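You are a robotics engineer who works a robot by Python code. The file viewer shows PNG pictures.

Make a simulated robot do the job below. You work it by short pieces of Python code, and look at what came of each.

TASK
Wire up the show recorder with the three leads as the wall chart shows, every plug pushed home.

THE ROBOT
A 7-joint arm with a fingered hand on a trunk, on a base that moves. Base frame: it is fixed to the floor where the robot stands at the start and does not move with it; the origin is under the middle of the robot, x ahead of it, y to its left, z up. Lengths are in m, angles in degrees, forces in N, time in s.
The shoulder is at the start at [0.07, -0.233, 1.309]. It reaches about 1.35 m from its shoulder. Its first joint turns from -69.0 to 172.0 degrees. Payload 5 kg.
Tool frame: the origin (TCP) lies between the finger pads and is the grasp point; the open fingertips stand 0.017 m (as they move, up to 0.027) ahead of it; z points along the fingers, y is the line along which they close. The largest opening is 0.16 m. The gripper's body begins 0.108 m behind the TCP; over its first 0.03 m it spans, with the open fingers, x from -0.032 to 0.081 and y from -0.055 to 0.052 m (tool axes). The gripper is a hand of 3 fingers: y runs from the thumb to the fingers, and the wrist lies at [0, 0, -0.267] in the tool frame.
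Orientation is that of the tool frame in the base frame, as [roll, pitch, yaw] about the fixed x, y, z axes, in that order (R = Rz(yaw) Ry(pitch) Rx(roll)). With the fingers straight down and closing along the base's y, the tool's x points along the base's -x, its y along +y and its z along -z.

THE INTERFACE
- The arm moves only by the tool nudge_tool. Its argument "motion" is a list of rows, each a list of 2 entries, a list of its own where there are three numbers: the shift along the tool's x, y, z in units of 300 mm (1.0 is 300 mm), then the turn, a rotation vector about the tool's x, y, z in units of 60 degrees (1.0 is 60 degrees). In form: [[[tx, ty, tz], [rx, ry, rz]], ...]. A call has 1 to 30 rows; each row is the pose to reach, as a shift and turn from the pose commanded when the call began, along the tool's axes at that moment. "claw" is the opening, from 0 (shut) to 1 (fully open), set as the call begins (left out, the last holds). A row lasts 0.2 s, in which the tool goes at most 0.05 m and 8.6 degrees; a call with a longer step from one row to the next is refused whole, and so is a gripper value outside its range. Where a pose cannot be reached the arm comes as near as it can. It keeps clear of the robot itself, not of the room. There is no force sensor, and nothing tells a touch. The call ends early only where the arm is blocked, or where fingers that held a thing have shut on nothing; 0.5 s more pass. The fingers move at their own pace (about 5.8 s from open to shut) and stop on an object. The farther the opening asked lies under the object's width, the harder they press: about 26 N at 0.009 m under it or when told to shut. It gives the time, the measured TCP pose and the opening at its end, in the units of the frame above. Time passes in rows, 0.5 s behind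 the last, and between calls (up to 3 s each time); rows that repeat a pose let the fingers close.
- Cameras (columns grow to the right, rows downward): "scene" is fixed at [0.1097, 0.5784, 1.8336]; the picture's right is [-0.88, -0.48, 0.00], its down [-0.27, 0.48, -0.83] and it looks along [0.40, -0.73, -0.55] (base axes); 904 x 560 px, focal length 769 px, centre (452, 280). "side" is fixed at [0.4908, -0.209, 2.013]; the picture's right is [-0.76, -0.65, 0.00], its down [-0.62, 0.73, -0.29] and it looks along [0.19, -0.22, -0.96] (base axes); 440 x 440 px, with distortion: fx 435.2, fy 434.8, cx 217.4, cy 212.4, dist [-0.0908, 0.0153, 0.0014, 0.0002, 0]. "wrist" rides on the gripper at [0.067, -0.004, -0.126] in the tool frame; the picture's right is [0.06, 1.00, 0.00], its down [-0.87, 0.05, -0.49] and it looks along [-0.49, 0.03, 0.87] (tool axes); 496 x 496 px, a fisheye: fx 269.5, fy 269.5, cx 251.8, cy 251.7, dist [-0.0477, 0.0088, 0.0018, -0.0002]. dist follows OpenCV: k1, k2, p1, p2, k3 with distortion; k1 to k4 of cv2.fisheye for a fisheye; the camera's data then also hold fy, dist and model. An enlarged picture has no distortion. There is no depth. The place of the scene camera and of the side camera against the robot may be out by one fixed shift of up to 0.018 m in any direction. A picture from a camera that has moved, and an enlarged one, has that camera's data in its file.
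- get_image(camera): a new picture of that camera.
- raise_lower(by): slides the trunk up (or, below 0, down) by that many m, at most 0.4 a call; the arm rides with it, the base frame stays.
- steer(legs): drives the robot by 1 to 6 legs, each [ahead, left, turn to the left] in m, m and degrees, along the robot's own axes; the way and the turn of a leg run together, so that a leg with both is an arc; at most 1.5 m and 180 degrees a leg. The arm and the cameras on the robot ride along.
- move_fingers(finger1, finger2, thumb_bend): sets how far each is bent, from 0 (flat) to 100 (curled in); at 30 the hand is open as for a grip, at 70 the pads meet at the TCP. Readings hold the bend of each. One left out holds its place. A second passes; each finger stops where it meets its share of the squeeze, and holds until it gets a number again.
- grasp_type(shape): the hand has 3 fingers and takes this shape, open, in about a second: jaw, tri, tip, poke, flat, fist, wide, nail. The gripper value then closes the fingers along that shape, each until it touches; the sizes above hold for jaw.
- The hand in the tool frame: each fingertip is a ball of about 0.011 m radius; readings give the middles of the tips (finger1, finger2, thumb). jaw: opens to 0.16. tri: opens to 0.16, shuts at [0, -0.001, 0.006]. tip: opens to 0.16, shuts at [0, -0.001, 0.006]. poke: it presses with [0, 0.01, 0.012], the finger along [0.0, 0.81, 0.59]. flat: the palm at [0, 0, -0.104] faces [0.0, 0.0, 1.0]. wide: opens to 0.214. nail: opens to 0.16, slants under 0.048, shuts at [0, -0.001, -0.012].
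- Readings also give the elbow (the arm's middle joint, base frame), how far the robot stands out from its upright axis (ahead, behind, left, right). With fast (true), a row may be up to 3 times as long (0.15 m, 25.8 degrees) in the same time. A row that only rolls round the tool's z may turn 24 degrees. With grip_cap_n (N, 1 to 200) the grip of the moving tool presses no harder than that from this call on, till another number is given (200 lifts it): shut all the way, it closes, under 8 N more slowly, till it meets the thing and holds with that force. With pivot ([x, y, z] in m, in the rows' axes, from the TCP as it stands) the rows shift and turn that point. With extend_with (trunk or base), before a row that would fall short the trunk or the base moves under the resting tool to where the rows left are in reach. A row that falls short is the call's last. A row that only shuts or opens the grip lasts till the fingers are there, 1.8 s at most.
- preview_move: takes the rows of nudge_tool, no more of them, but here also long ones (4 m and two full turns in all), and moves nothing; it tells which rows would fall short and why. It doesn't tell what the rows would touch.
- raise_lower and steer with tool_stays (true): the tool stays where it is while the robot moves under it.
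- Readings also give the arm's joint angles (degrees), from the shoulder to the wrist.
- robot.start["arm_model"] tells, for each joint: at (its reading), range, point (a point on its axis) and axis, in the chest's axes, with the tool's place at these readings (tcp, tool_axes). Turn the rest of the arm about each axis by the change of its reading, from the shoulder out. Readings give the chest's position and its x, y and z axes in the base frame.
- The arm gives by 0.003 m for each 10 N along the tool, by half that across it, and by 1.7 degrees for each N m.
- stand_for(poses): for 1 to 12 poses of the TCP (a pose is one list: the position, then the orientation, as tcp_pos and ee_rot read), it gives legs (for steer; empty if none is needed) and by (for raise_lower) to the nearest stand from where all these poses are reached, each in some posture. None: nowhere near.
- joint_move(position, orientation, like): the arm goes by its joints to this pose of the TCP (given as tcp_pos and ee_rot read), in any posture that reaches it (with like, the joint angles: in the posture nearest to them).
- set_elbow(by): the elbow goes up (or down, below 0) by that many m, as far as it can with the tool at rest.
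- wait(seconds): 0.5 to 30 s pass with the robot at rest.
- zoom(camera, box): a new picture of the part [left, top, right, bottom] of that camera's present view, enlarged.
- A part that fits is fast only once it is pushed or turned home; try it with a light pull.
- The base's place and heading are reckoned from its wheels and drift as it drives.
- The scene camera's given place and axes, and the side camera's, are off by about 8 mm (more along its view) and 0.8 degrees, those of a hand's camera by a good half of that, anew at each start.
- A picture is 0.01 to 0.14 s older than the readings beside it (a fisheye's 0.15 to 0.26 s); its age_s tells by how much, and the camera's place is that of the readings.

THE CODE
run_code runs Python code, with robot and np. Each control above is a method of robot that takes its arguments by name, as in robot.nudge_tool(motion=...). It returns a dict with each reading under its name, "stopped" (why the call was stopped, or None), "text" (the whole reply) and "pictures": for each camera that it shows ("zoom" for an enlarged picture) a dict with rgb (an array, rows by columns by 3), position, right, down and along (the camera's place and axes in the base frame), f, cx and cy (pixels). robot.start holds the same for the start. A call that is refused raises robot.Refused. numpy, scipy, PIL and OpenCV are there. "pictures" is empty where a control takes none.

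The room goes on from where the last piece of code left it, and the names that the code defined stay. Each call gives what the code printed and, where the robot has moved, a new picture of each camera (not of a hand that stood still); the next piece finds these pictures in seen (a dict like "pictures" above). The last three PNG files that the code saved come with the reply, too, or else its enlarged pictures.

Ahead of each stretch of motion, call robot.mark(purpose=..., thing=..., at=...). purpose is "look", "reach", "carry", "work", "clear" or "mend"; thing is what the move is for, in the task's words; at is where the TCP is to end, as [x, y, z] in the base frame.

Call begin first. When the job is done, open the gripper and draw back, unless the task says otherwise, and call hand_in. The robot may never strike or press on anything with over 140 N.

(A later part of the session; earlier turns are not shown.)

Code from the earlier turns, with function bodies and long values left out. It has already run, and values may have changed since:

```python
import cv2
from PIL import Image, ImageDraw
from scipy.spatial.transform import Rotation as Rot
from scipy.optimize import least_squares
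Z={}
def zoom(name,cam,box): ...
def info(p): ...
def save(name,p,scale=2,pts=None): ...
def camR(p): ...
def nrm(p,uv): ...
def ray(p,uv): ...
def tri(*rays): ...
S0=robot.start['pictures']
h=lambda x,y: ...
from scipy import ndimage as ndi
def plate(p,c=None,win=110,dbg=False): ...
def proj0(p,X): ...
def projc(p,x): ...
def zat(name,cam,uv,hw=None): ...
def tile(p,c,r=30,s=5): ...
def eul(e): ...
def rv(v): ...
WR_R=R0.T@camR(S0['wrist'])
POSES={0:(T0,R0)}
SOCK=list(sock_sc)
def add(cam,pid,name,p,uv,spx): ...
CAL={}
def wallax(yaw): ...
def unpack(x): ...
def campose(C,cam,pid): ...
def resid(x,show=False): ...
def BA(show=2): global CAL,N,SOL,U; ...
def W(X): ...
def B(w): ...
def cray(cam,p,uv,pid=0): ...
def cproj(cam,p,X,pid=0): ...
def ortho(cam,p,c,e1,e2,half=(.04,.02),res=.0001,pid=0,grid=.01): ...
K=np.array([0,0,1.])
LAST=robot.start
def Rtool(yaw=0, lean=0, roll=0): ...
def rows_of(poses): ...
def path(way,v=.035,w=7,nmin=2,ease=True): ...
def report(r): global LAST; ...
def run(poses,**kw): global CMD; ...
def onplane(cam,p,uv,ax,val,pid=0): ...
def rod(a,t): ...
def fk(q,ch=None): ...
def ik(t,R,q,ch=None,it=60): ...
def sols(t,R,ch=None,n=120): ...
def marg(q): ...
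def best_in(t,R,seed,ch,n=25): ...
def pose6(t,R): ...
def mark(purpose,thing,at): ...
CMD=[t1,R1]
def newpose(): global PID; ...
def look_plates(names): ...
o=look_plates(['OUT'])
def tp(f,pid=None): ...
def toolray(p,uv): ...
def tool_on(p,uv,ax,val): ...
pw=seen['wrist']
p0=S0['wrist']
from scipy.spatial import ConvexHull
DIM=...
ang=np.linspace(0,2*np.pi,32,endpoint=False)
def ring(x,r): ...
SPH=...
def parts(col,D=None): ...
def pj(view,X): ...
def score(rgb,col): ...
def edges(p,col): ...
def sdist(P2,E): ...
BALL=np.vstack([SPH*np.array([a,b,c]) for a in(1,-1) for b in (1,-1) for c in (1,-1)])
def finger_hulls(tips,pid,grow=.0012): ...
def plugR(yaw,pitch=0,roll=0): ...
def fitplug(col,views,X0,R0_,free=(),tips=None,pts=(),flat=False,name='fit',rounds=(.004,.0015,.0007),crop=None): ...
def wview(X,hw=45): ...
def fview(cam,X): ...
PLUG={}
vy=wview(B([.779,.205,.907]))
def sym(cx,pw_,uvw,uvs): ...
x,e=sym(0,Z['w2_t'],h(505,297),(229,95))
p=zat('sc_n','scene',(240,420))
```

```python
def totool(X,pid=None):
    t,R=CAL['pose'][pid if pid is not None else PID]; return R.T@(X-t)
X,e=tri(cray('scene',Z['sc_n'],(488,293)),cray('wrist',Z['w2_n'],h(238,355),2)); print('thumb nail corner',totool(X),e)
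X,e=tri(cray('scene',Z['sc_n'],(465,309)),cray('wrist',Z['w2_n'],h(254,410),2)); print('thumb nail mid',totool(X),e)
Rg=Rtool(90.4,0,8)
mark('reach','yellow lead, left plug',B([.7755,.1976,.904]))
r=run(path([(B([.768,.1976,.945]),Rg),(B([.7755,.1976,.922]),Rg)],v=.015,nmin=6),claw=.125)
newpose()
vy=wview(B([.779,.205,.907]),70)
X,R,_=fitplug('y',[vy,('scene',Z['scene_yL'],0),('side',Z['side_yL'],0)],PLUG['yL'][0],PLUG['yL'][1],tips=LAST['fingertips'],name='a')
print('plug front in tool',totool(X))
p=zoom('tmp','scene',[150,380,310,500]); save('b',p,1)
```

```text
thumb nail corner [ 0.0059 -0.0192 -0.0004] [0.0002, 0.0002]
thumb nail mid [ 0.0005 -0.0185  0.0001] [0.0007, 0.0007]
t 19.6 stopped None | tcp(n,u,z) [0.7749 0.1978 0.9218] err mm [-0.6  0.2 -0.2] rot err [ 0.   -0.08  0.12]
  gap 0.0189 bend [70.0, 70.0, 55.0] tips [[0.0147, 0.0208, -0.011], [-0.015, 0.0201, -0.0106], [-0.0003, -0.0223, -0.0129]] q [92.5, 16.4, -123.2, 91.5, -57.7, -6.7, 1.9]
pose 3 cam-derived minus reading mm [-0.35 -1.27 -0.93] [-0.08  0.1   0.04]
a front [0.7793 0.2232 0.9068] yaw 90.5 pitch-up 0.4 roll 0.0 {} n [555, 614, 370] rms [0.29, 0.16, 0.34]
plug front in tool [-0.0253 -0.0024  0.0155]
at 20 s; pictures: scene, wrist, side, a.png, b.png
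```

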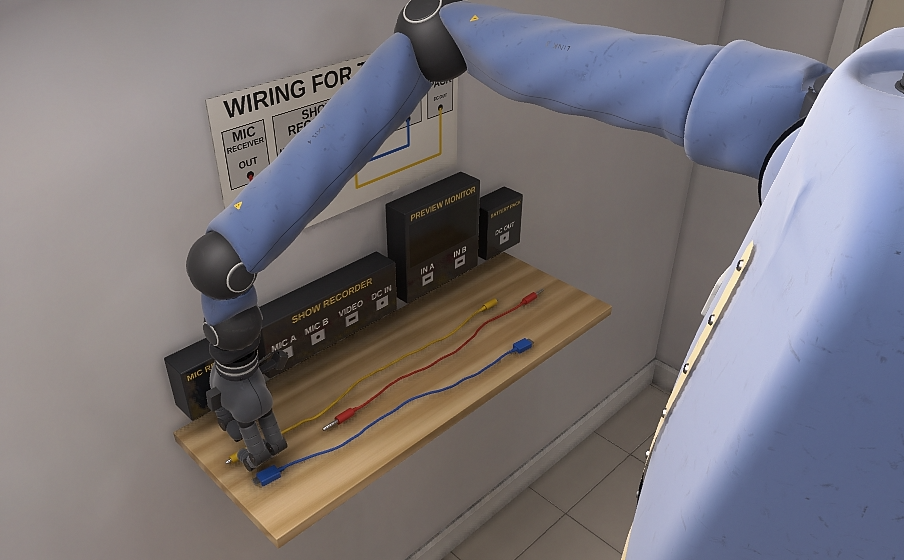

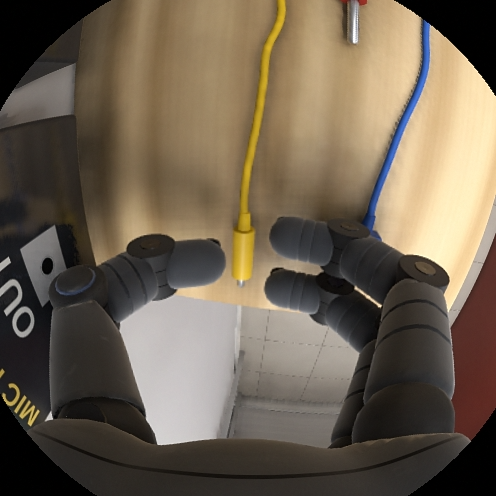

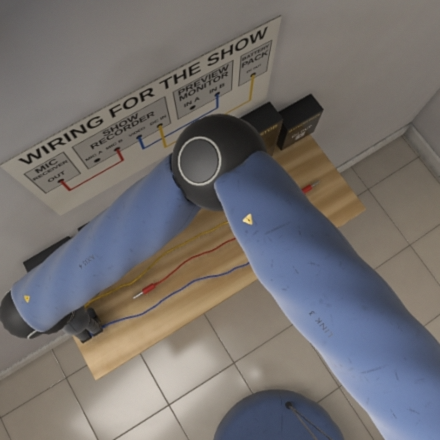

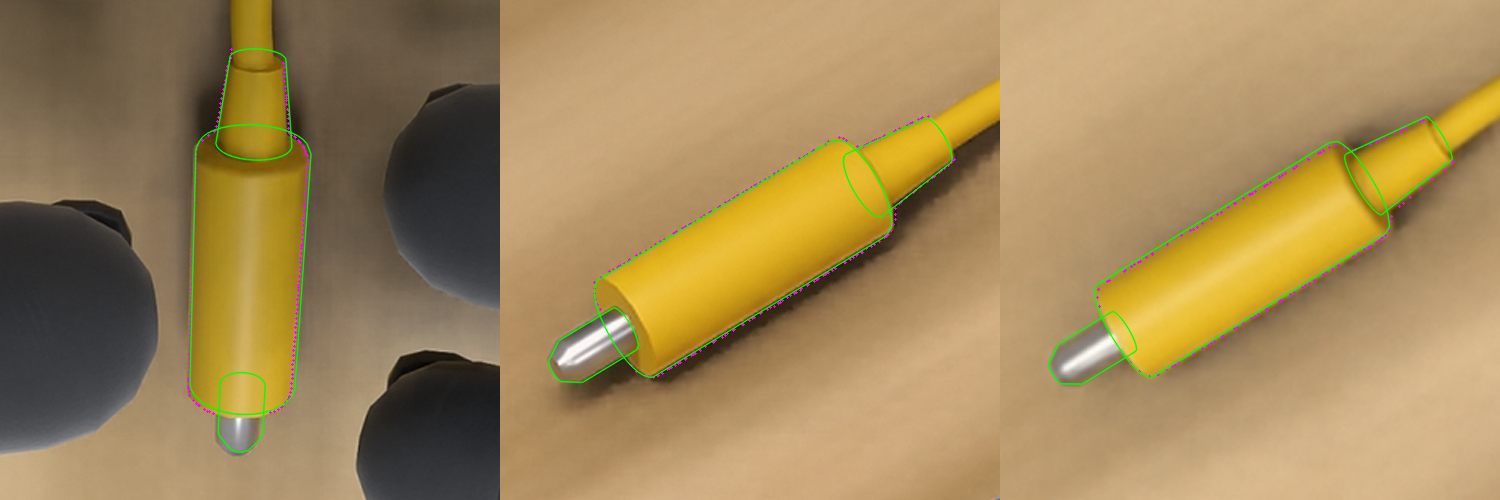

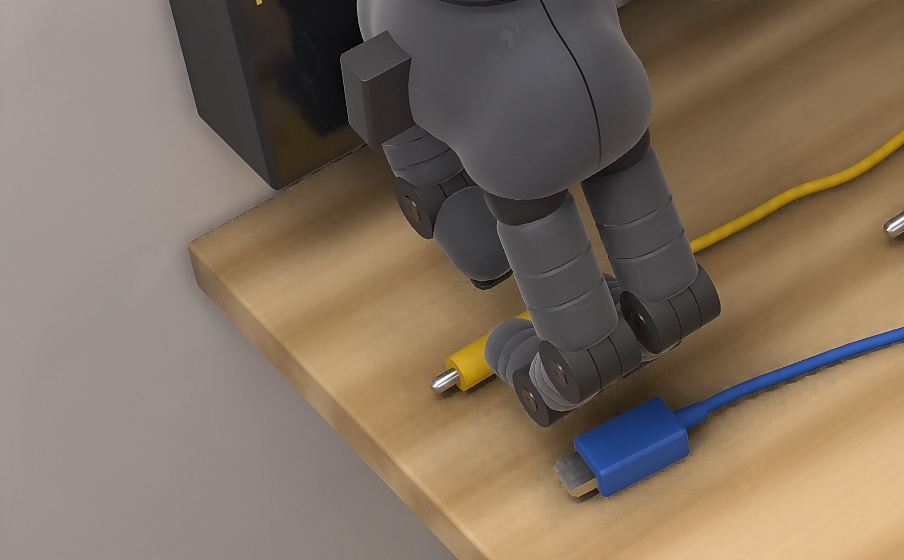

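```python
r=run(path([(B([.7765,.1976,.9037]),Rg)],v=.007,nmin=3))
ps=path([(B([.772,.1976,.9018]),Rtool(90.4,0,2.5))],nmin=2,ease=False)
r=run(ps+[ps[-1]]*6,claw=0,grip_cap_n=6)
newpose()
vy=wview(B([.774,.205,.907]),60)
X,R,_=fitplug('y',[vy,fview('scene',B([.774,.205,.907]))],PLUG['yL'][0]-N*.006,PLUG['yL'][1],tips=LAST['fingertips'],name='a')
def intool(X,R):
    t,Rt=CAL['pose'][PID]; a=Rt.T@R[:,0]
    print('plug front in tool',totool(X),'axis',a,'yaw to fingers %.1f, pitch down %.1f'%(np.degrees(np.arcsin(a[1])),np.degrees(np.arcsin(a[2]))))
    return totool(X),Rt.T@R
G=intool(X,R); save('b',vy[1],2)
```

```text
t 20.9 stopped None | tcp(n,u,z) [0.7764 0.1978 0.9036] err mm [-0.1  0.2 -0.1] rot err [ 0.   -0.08  0.12]
  gap 0.0189 bend [70.0, 70.0, 55.0] tips [[0.0147, 0.0208, -0.011], [-0.015, 0.0201, -0.0106], [-0.0003, -0.0223, -0.0129]] q [91.1, 16.1, -123.6, 90.1, -56.9, -7.3, 1.1]
t 22.6 stopped None | tcp(n,u,z) [0.7704 0.1988 0.9027] err mm [-1.6  1.2  0.9] rot err [ 0.   -0.1   0.11]
  gap 0.0034 bend [75.0, 74.0, 59.0] tips [[0.0145, 0.0087, -0.012], [-0.0154, 0.0113, -0.0107], [0.0005, -0.0175, -0.013]] q [90.5, 16.3, -122.5, 87.4, -57.6, -1.0, -1.4]
pose 4 cam-derived minus reading mm [ 0.25  0.41 -0.64] [-0.03  0.08  0.09]
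a front [0.7737 0.2237 0.9073] yaw 87.5 pitch-up -0.5 roll -0.0 {} n [278, 149] rms [0.19, 0.14]
plug front in tool [-0.0249 -0.0036 -0.0044] axis [-0.9988 -0.0477  0.0121] yaw to fingers -2.7, pitch down 0.7
at 23 s; pictures: scene, wrist, side, a.png, b.png
```

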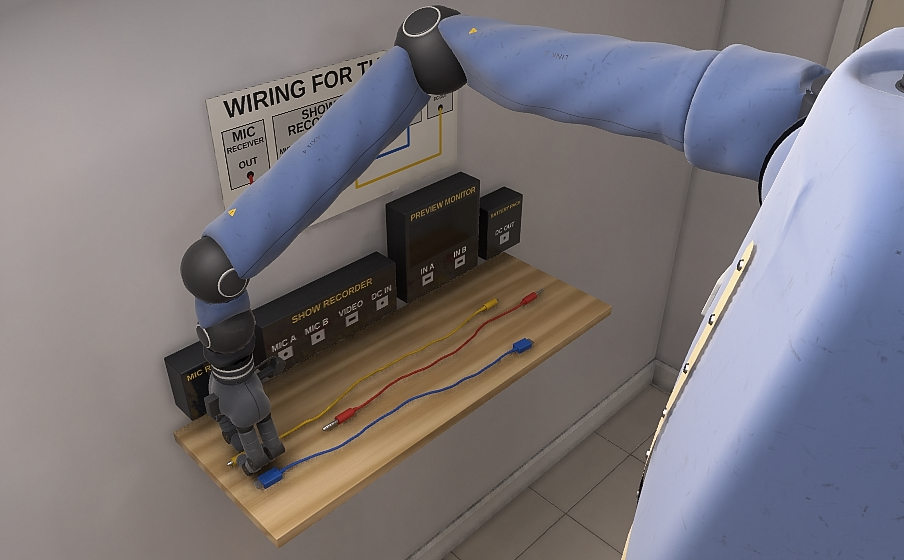

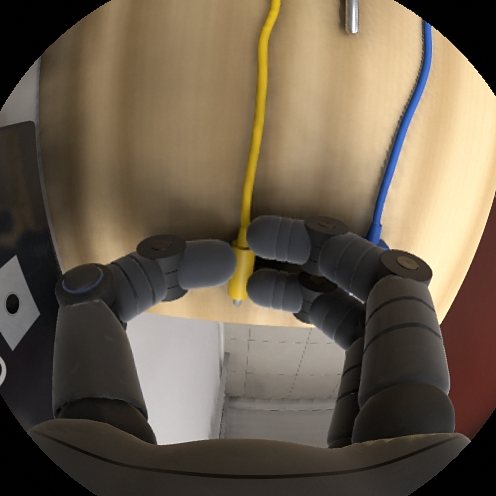

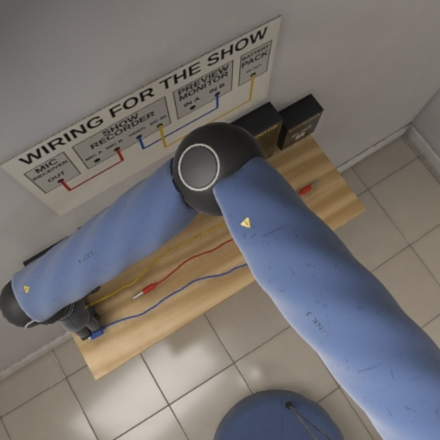

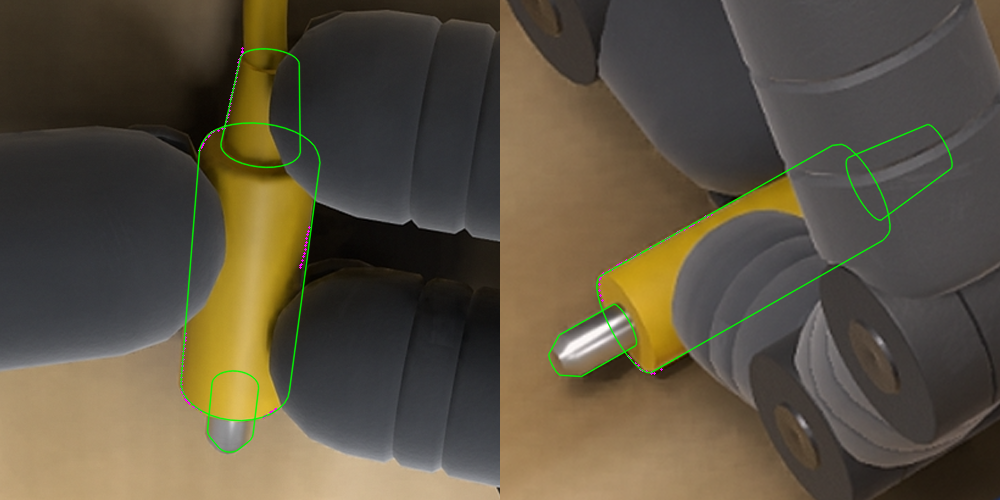

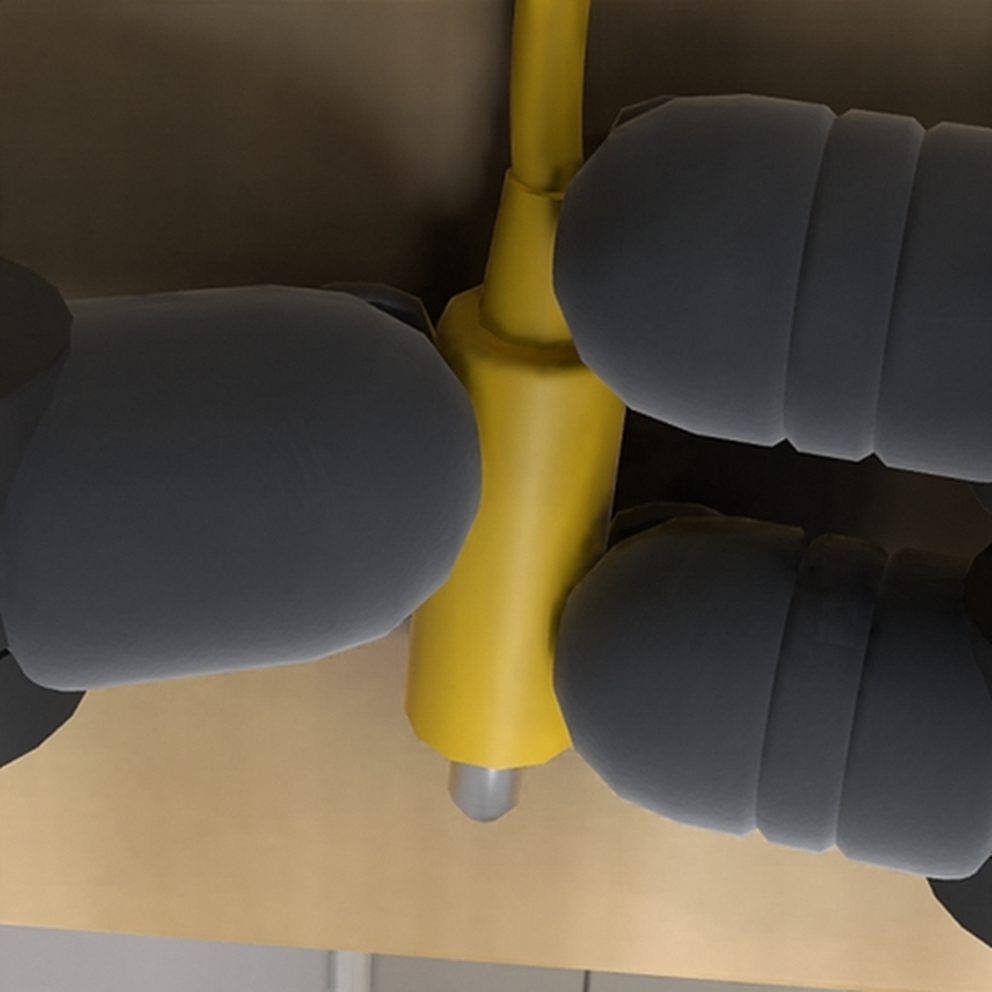

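```python
mark('carry','yellow lead, left plug to DC IN',CAL['pts']['DCIN']-N*.026-K*.004)
r=run(path([(B([.770,.1976,.915]),Rtool(90.4,0,2.5)),(B([.760,.185,.955]),Rtool(88,0,0))],v=.01))
newpose()
def held(col,G,cams=('scene',),name='a',hw=60,pts=(),**kw):
    t,Rt=CAL['pose'][PID]; X0=t+Rt@G[0]; R0_=Rt@G[1]; c=X0-R0_[:,0]*(.005 if col=='r' else .014)
    vs=[wview(c,hw)]+[fview(cam,c) for cam in cams]
    global VS; VS=vs
    X,R,_=fitplug(col,vs,X0,R0_,tips=LAST['fingertips'],name=name,pts=pts,**kw)
    return intool(X,R)
G=held('y',G); save('b',VS[0][1],2)
```

```text
t 24.4 stopped None | tcp(n,u,z) [0.7605 0.1838 0.9547] err mm [ 0.5 -1.2 -0.3] rot err [-0.2 -0.   0. ]
  gap 0.0034 bend [75.0, 74.0, 59.0] tips [[0.0145, 0.0087, -0.012], [-0.0154, 0.0113, -0.0107], [0.0005, -0.0175, -0.013]] q [93.7, 18.7, -120.6, 91.3, -60.6, 2.7, 1.8]
pose 5 cam-derived minus reading mm [-0.9   2.13 -1.2 ] [-0.    0.21  0.09]
a front [0.7652 0.2097 0.9582] yaw 84.9 pitch-up 1.8 roll 2.7 {} n [279, 145] rms [0.26, 0.16]
plug front in tool [-0.0261 -0.0037 -0.0035] axis [-0.9981 -0.0532 -0.0321] yaw to fingers -3.1, pitch down -1.8
at 24 s; pictures: scene, wrist, side, a.png, b.png
```

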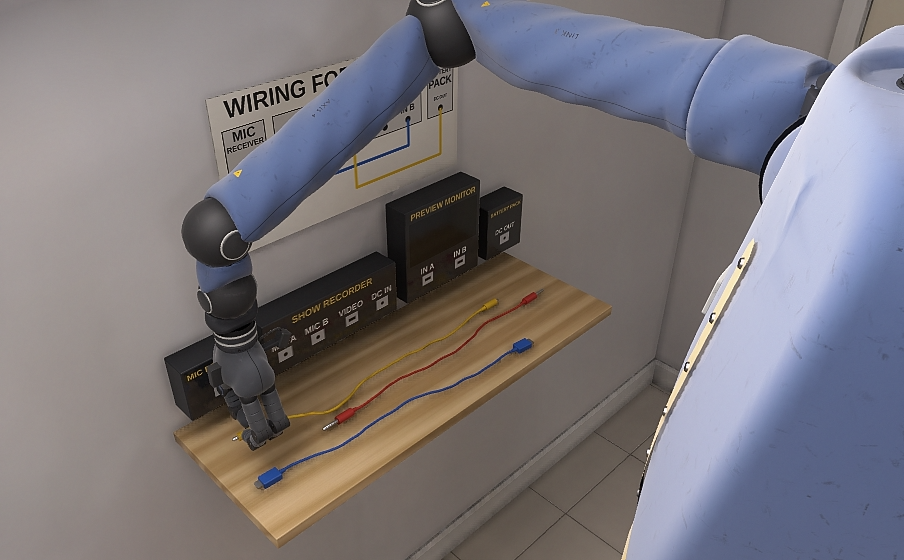

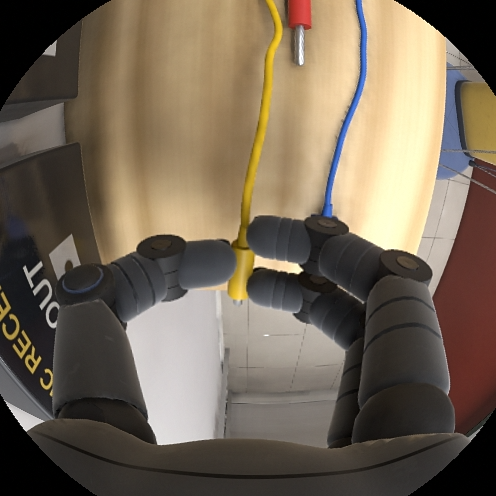

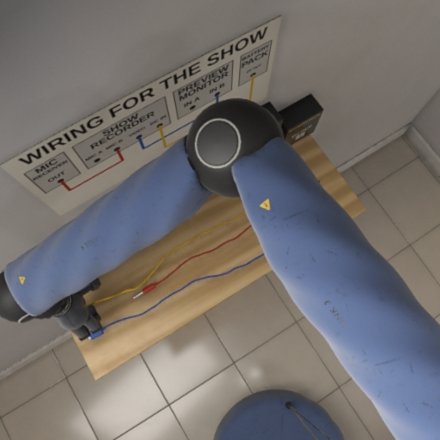

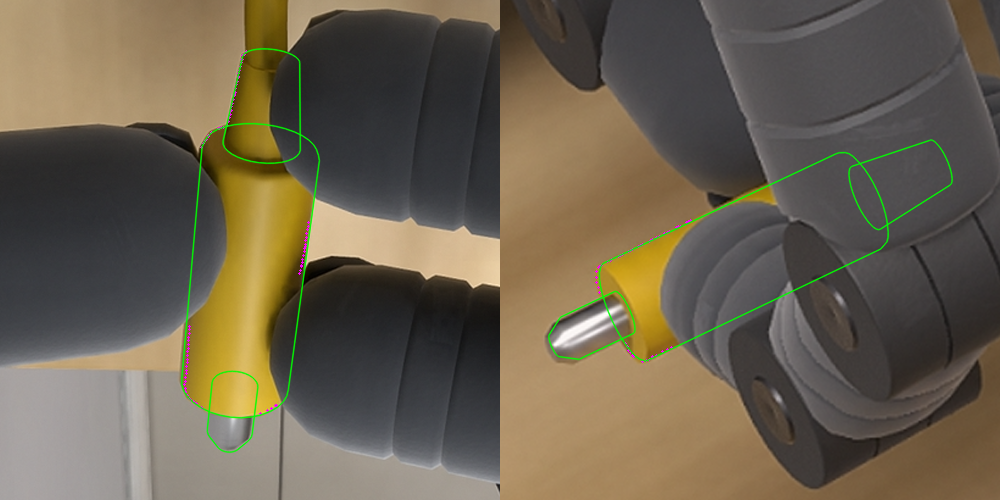

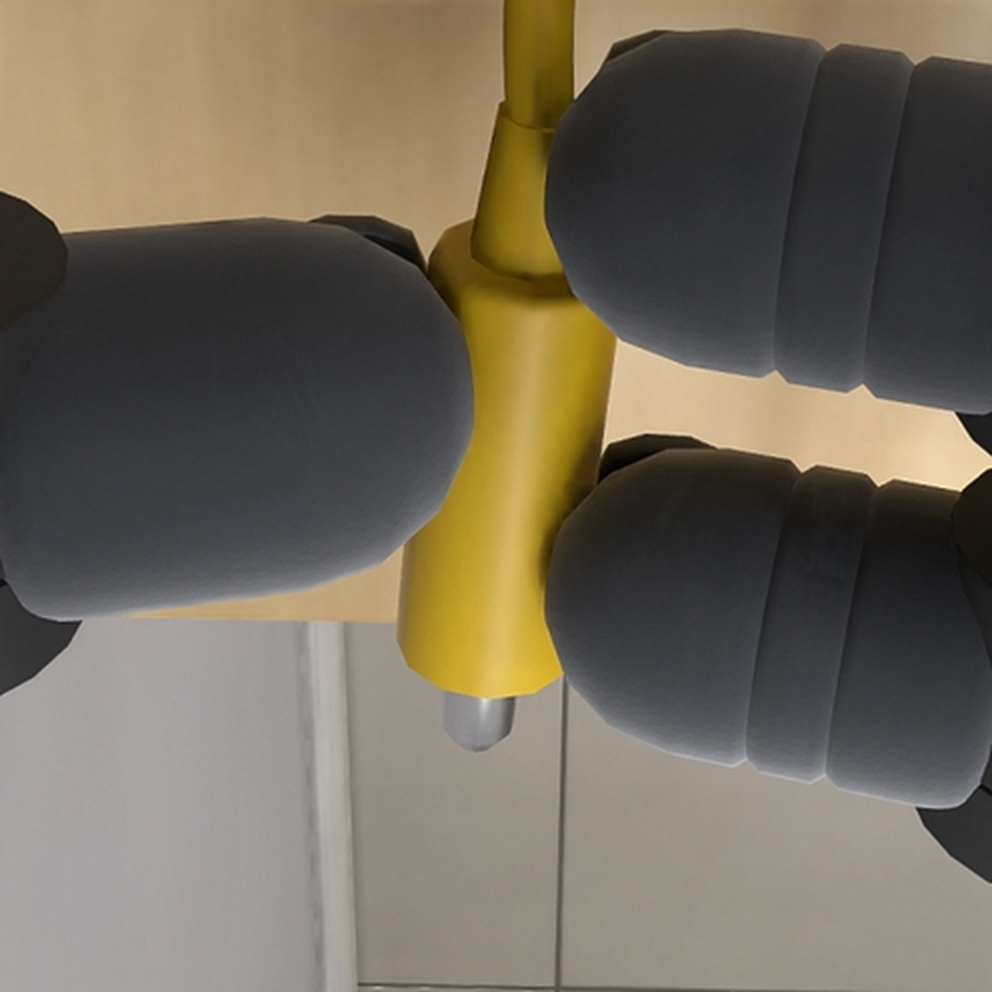

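```python
def newpose(usecmd=True):
    global PID
    PID=max(POSES)+1
    p=robot.get_image(camera='wrist')['pictures']['wrist']
    t,R=np.array(LAST['tcp_pos']),eul(LAST['ee_rot'])
    Rw=camR(p)@WR_R.T; tw=p['position']-Rw@np.array([.067,-.004,-.1264])
    L=[(t,R),(tw,Rw)]+([tuple(CMD)] if usecmd else [])
    print('pose',PID,'reading-cmd',(W(t-CMD[0])*1000).round(1),'cam-cmd',(W(tw-CMD[0])*1000).round(1))
    POSES[PID]=(np.mean([a for a,b in L],0),Rot.from_matrix([b for a,b in L]).mean().as_matrix()); CAL['pose'][PID]=POSES[PID]
    return PID
def align(a,b):
    v=np.cross(a,b); s=np.linalg.norm(v)
    return rv(v/s*np.arctan2(s,a@b)) if s>1e-9 else np.eye(3)
def ins_pose(G,S,gap,col,yaw=1,lean=1,Rt=None):
    # tool pose that puts the body's front face 'gap' before the socket face, pin tip on the socket axis
    if Rt is None:
        if col=='b': Rt=plugR(yaw,-lean)@G[1].T
        else: Rt=align(Rtool(0)@G[1][:,0],plugR(yaw,-lean)[:,0])@Rtool(0)
    Lp=DIM[col]['Lp']; s=min(Lp,max(gap,0)+.002)
    pt=G[0]+G[1][:,0]*s
    return S+N*(s-gap)-Rt@pt,Rt
G=(np.array([-.0255,-.0037,-.004]),align(G[1][:,0],np.array([-.9987,-.051,-.005]))@G[1])
S=CAL['pts']['DCIN']
pre=ins_pose(G,S,.017,'y'); print(W(pre[0]))
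way=[(B([.758,.11,1.04]),Rtool(70)),(B([.77,-.02,1.07]),Rtool(35)),(B([.785,-.14,1.01]),Rtool(8)),pre]
ps=path(way,v=.03); print(len(ps)); print(robot.preview_move(motion=rows_of(ps))['text'])
r=run(ps,claw=0,grip_cap_n=12)
newpose()
G1=held('y',G,cams=()); save('b',VS[0][1],2)
o=look_plates(['DCIN'])
```

```text
[ 0.8092 -0.155   0.9823]
18
every row is in reach
fingertips at the last pose, as now bent (base frame): [[0.714, -0.378, 0.995], [0.743, -0.383, 0.993], [0.722, -0.407, 0.995]]
t 28.5 stopped None | tcp(n,u,z) [ 0.8096 -0.1539  0.9825] err mm [0.4 1.2 0.2] rot err [ 0.19  0.02 -0.17]
  gap 0.0016 bend [75.0, 74.0, 59.0] tips [[0.0151, 0.0095, -0.0105], [-0.0154, 0.0113, -0.0107], [-0.0005, -0.0158, -0.0132]] q [95.6, 51.3, -119.0, 101.0, -65.8, -0.3, 61.9]
pose 6 reading-cmd [0.4 1.2 0.2] cam-cmd [-0.9 -0.2  0.2]
a front [ 0.8368 -0.1562  0.9844] yaw 1.9 pitch-up 8.3 roll 2.4 {} n [279] rms [0.11]
plug front in tool [-0.0275 -0.0034 -0.0026] axis [-0.9853 -0.036  -0.1671] yaw to fingers -2.1, pitch down -9.6
DCIN [256.5 220. ] [251.8 218.5]
at 29 s; pictures: scene, wrist, side, a.png, b.png, plates.png
```

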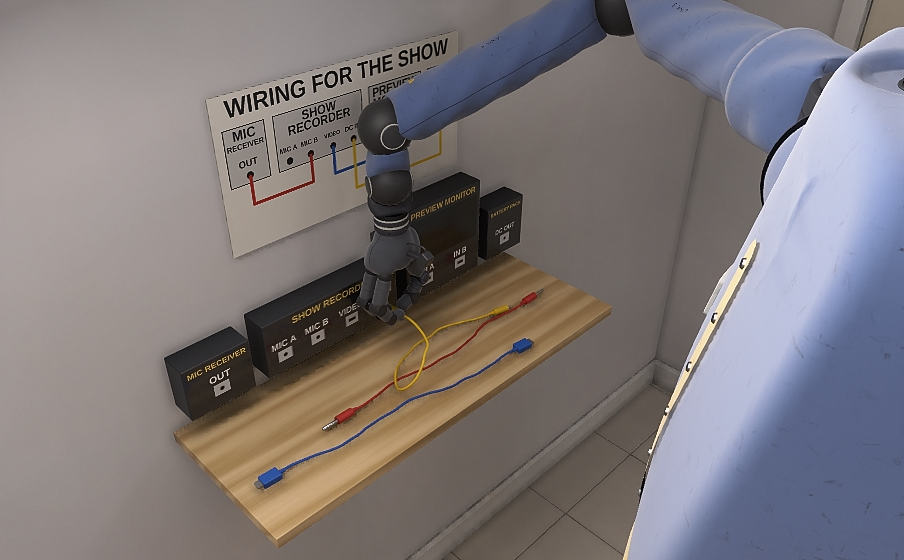

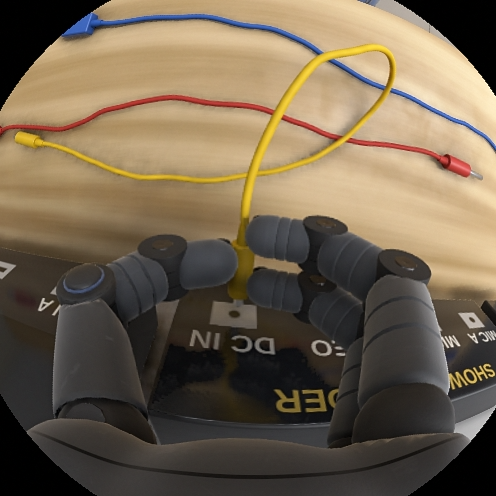

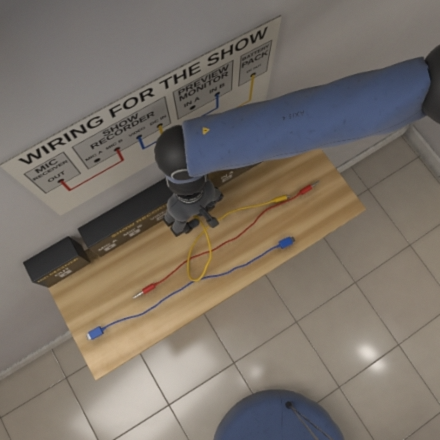

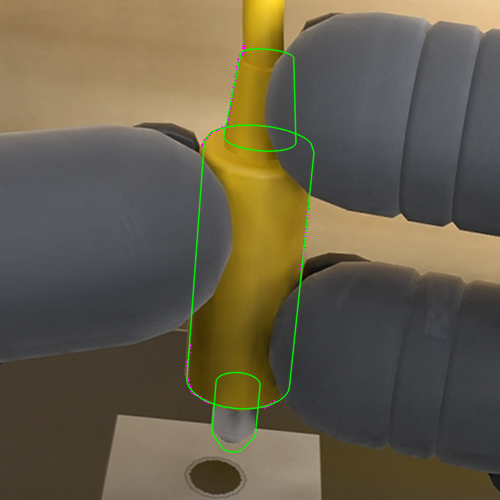

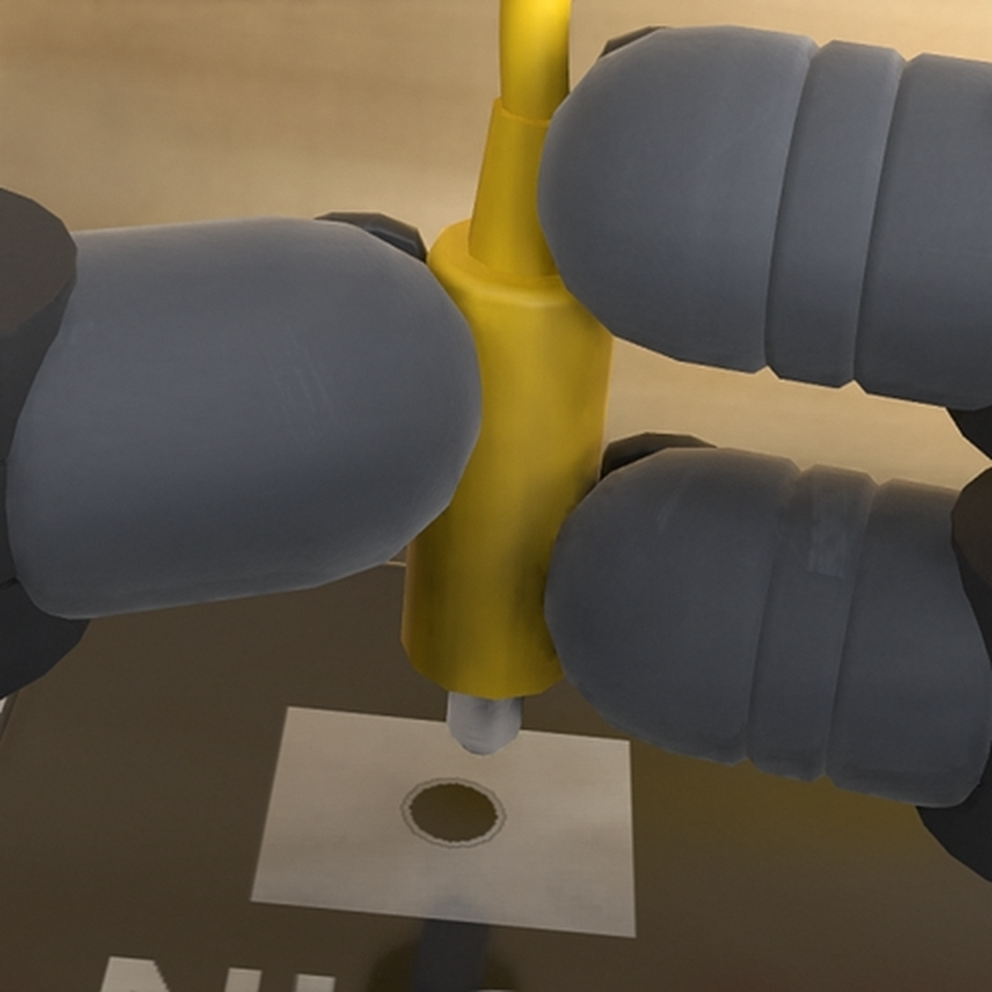

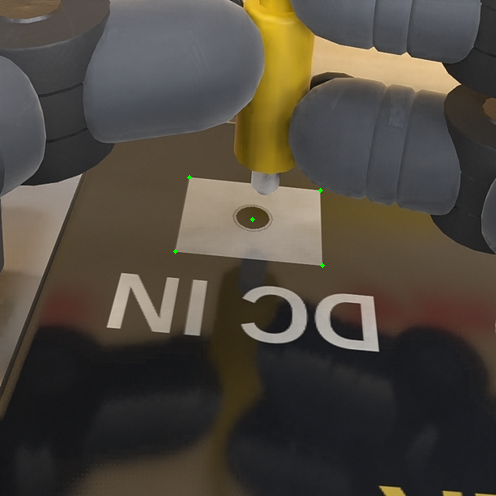

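```python
_unpack=unpack
def unpack(x):
    C=_unpack(x)
    for k in SOCK:
        for i,(a,b) in enumerate(((1,1),(1,-1),(-1,-1),(-1,1))): C['pts'][f'{k}#{i}']=C['pts'][k]+C['U']*a*.014+K*b*.011
    return C
CAL['pts'].update({k:v for k,v in unpack(np.r_[CAL['x'],np.zeros(600)])['pts'].items() if '#' in k})
def add_plate(k,ent,skip=()):
    p,c,q=ent
    pr=np.array([cproj('wrist',p,CAL['pts'][f'{k}#{i}'],PID) for i in range(4)]); pr+=q.mean(0)-pr.mean(0)
    for i in range(4):
        j=np.argmin(np.linalg.norm(q-pr[i],axis=1))
        if i not in skip: add('wrist',PID,f'{k}#{i}',p,q[j],.5)
add_plate('DCIN',o['DCIN']); BA()
print('pose corr',W(CAL['pose'][PID][0]-CMD[0])*1000)
G1=held('y',G,cams=('scene','side'),pts=[(0,(.0085,0,0),h(483,738),30)],rounds=(.0015,.0007))
Image.fromarray(np.hstack([VS[1][1]['rgb'][60:500,200:700],VS[2][1]['rgb']])).save('b.png')
def rel(G,k,col):
    t,Rt=CAL['pose'][PID]; f=t+Rt@G[0]; a=Rt@G[1][:,0]
    print('tip - socket (n,u,z) mm',(W(f+a*DIM[col]['Lp']-CAL['pts'][k])*1000).round(1),'front',(W(f-CAL['pts'][k])*1000).round(1))
rel(G,'DCIN','y');rel(G1,'DCIN','y')
```

```text
cost 11.9 n 51
scene [ 0.0037 -0.0033 -0.0153] [-0.21  1.18  0.22] +- [0.0028 0.0013 0.0025]
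side [-0.0026  0.0078 -0.01  ] [ 0.13 -0.24 -0.11] +- [0.0023 0.0019 0.0013]
wrist [0.0035 0.0028 0.002 ] [ 0.2  -0.06  0.25] +- [0.0004 0.0004 0.0005]
yaw -17.43 n,z [0.8522 0.9852] +- 0.08 [0.0005 0.0006 0.0011] u [ 0.1807  0.059  -0.0089 -0.0849 -0.1569 -0.2737 -0.3635 -0.4984]
pose corr [-0.1575  0.705   0.3194]
a front [ 0.835  -0.1554  0.9861] yaw 1.9 pitch-up 0.7 roll 2.4 {} n [267, 70, 72] rms [0.14, 0.15, 0.17]
plug front in tool [-0.0256 -0.0034 -0.004 ] axis [-0.9987 -0.0374 -0.0343] yaw to fingers -2.1, pitch down -2.0
tip - socket (n,u,z) mm [-8.3  1.3  0.7] front [-17.3   1.1   0.9]
tip - socket (n,u,z) mm [-8.3  1.7  1. ] front [-17.3   1.4   0.9]
at 29 s; pictures: a.png, b.png
```

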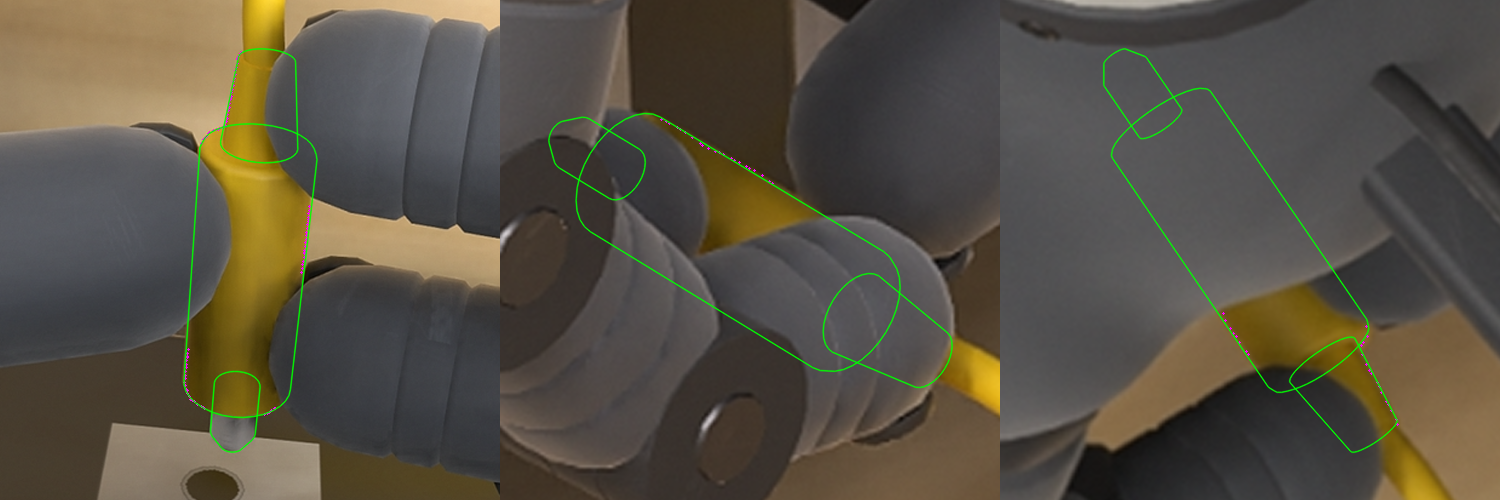

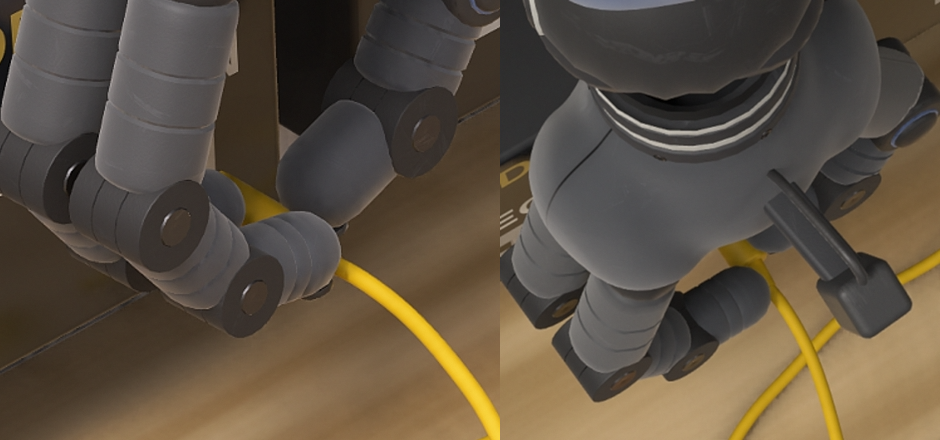

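```python
G=G1
def step(dw,R=None): return (CMD[0]+B(np.array(dw)/1000.),CMD[1] if R is None else R)
mark('work','yellow plug into DC IN',step([18,-1.6,-.9])[0])
r=run([step([2,-1,-.6]),step([4.5,-1.6,-.9]),step([7,-1.6,-.9]),step([10,-1.6,-.9]),step([12.5,-1.6,-.9])])
newpose()
G1=held('y',G,cams=('scene','side'),rounds=(.0015,.0007)); save('b',VS[0][1],2); rel(G1,'DCIN','y')
```

```text
t 30.2 stopped None | tcp(n,u,z) [ 0.8203 -0.1557  0.9815] err mm [-1.5  0.5  0.1] rot err [ 0.19  0.02 -0.17]
  gap 0.0015 bend [75.0, 74.0, 59.0] tips [[0.0151, 0.0095, -0.0105], [-0.0154, 0.0113, -0.0107], [-0.0005, -0.0158, -0.0132]] q [95.4, 50.8, -118.8, 99.0, -65.8, 0.4, 60.5]
pose 7 reading-cmd [-1.5  0.5  0.1] cam-cmd [-1.5 -1.  -0.3]
a front [ 0.8468 -0.158   0.9845] yaw 1.8 pitch-up 1.4 roll 2.4 {} n [259, 60, 78] rms [0.2, 0.18, 0.16]
plug front in tool [-0.0257 -0.0035 -0.0037] axis [-0.9981 -0.0403 -0.0474] yaw to fingers -2.3, pitch down -2.7
tip - socket (n,u,z) mm [ 3.5 -0.9 -0.5] front [-5.4 -1.1 -0.7]
at 30 s; pictures: scene, wrist, side, a.png, b.png
```

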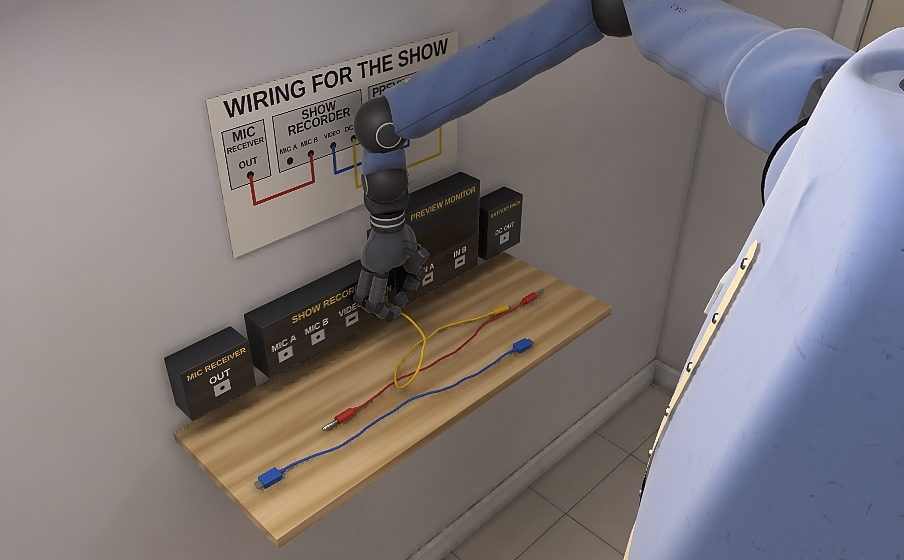

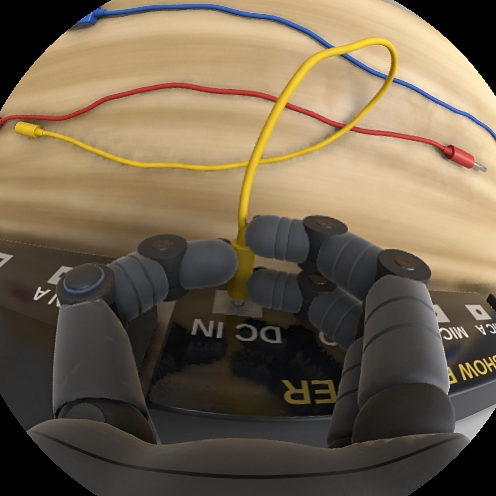

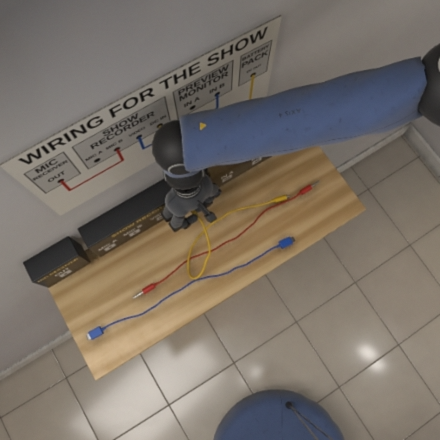

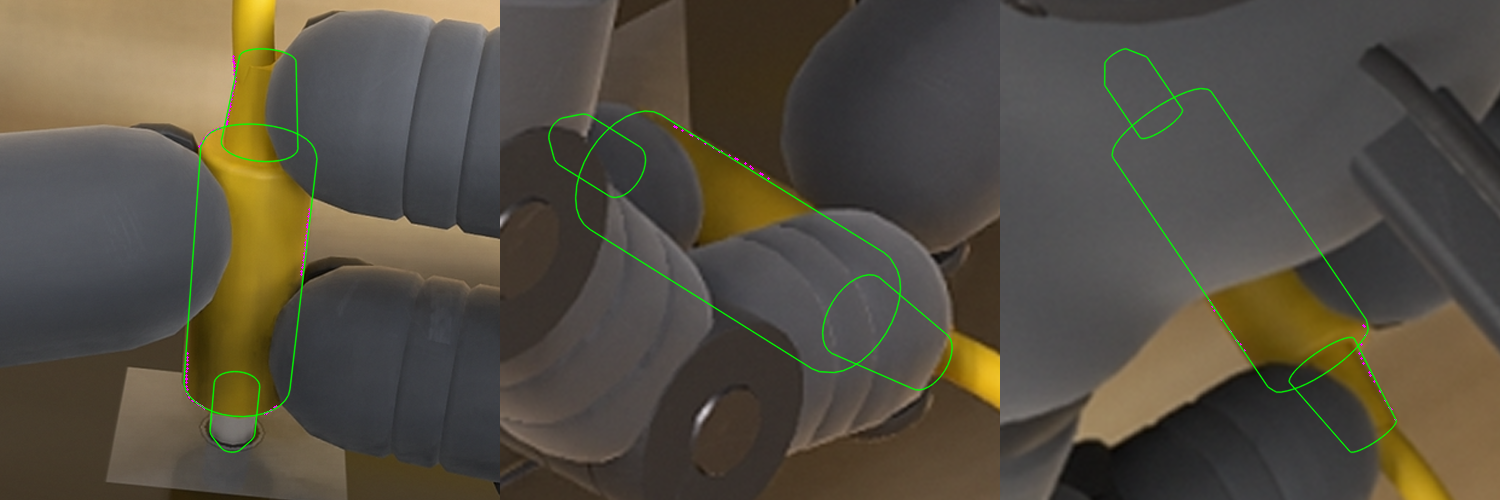

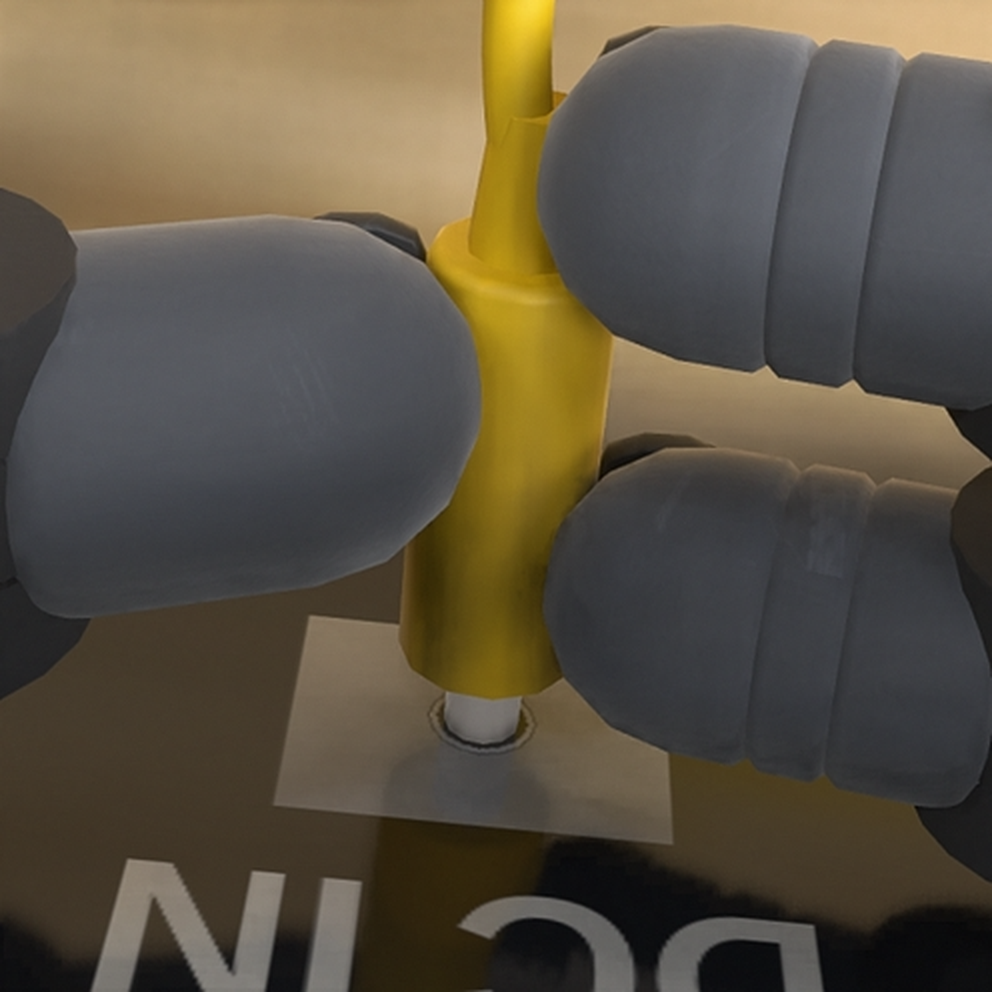

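```python
r=run([step([2.5,0,0]),step([5,0,0]),step([7,0,0]),step([8.5,0,0])])
newpose(False)
def seat(k,col,G,name='b'):
    S=CAL['pts'][k]; v=wview(S-N*.008,42); p=v[1]
    im=np.clip((p['rgb']/255.)**.65*255,0,255).astype(np.uint8); im=cv2.resize(im,None,fx=2,fy=2,interpolation=cv2.INTER_CUBIC)
    Image.fromarray(im).save(name+'.png'); return v
G1=held('y',G,cams=('scene','side'),rounds=(.0015,.0007)); rel(G1,'DCIN','y'); v=seat('DCIN','y',G1)
```

```text
t 31.5 stopped None | tcp(n,u,z) [ 0.8277 -0.1554  0.98  ] err mm [-2.6  0.8 -1.4] rot err [ 0.19  0.12 -0.17]
  gap 0.0014 bend [75.0, 74.0, 59.0] tips [[0.0151, 0.0095, -0.0105], [-0.0154, 0.0113, -0.0107], [-0.0005, -0.0158, -0.0132]] q [95.1, 50.4, -118.7, 97.9, -65.8, 0.8, 59.9]
pose 8 reading-cmd [-2.6  0.8 -1.4] cam-cmd [-2.9 -1.3 -0.2]
a front [ 0.8513 -0.1578  0.9842] yaw 2.2 pitch-up 9.2 roll 2.4 {} n [264, 44, 92] rms [0.25, 0.52, 0.28]
plug front in tool [-0.0235 -0.003  -0.0042] axis [-0.9825 -0.0341 -0.1832] yaw to fingers -2.0, pitch down -10.6
tip - socket (n,u,z) mm [ 7.9 -0.6  0.5] front [-1.  -0.9 -1. ]
at 31 s; pictures: scene, wrist, side, a.png, b.png
```

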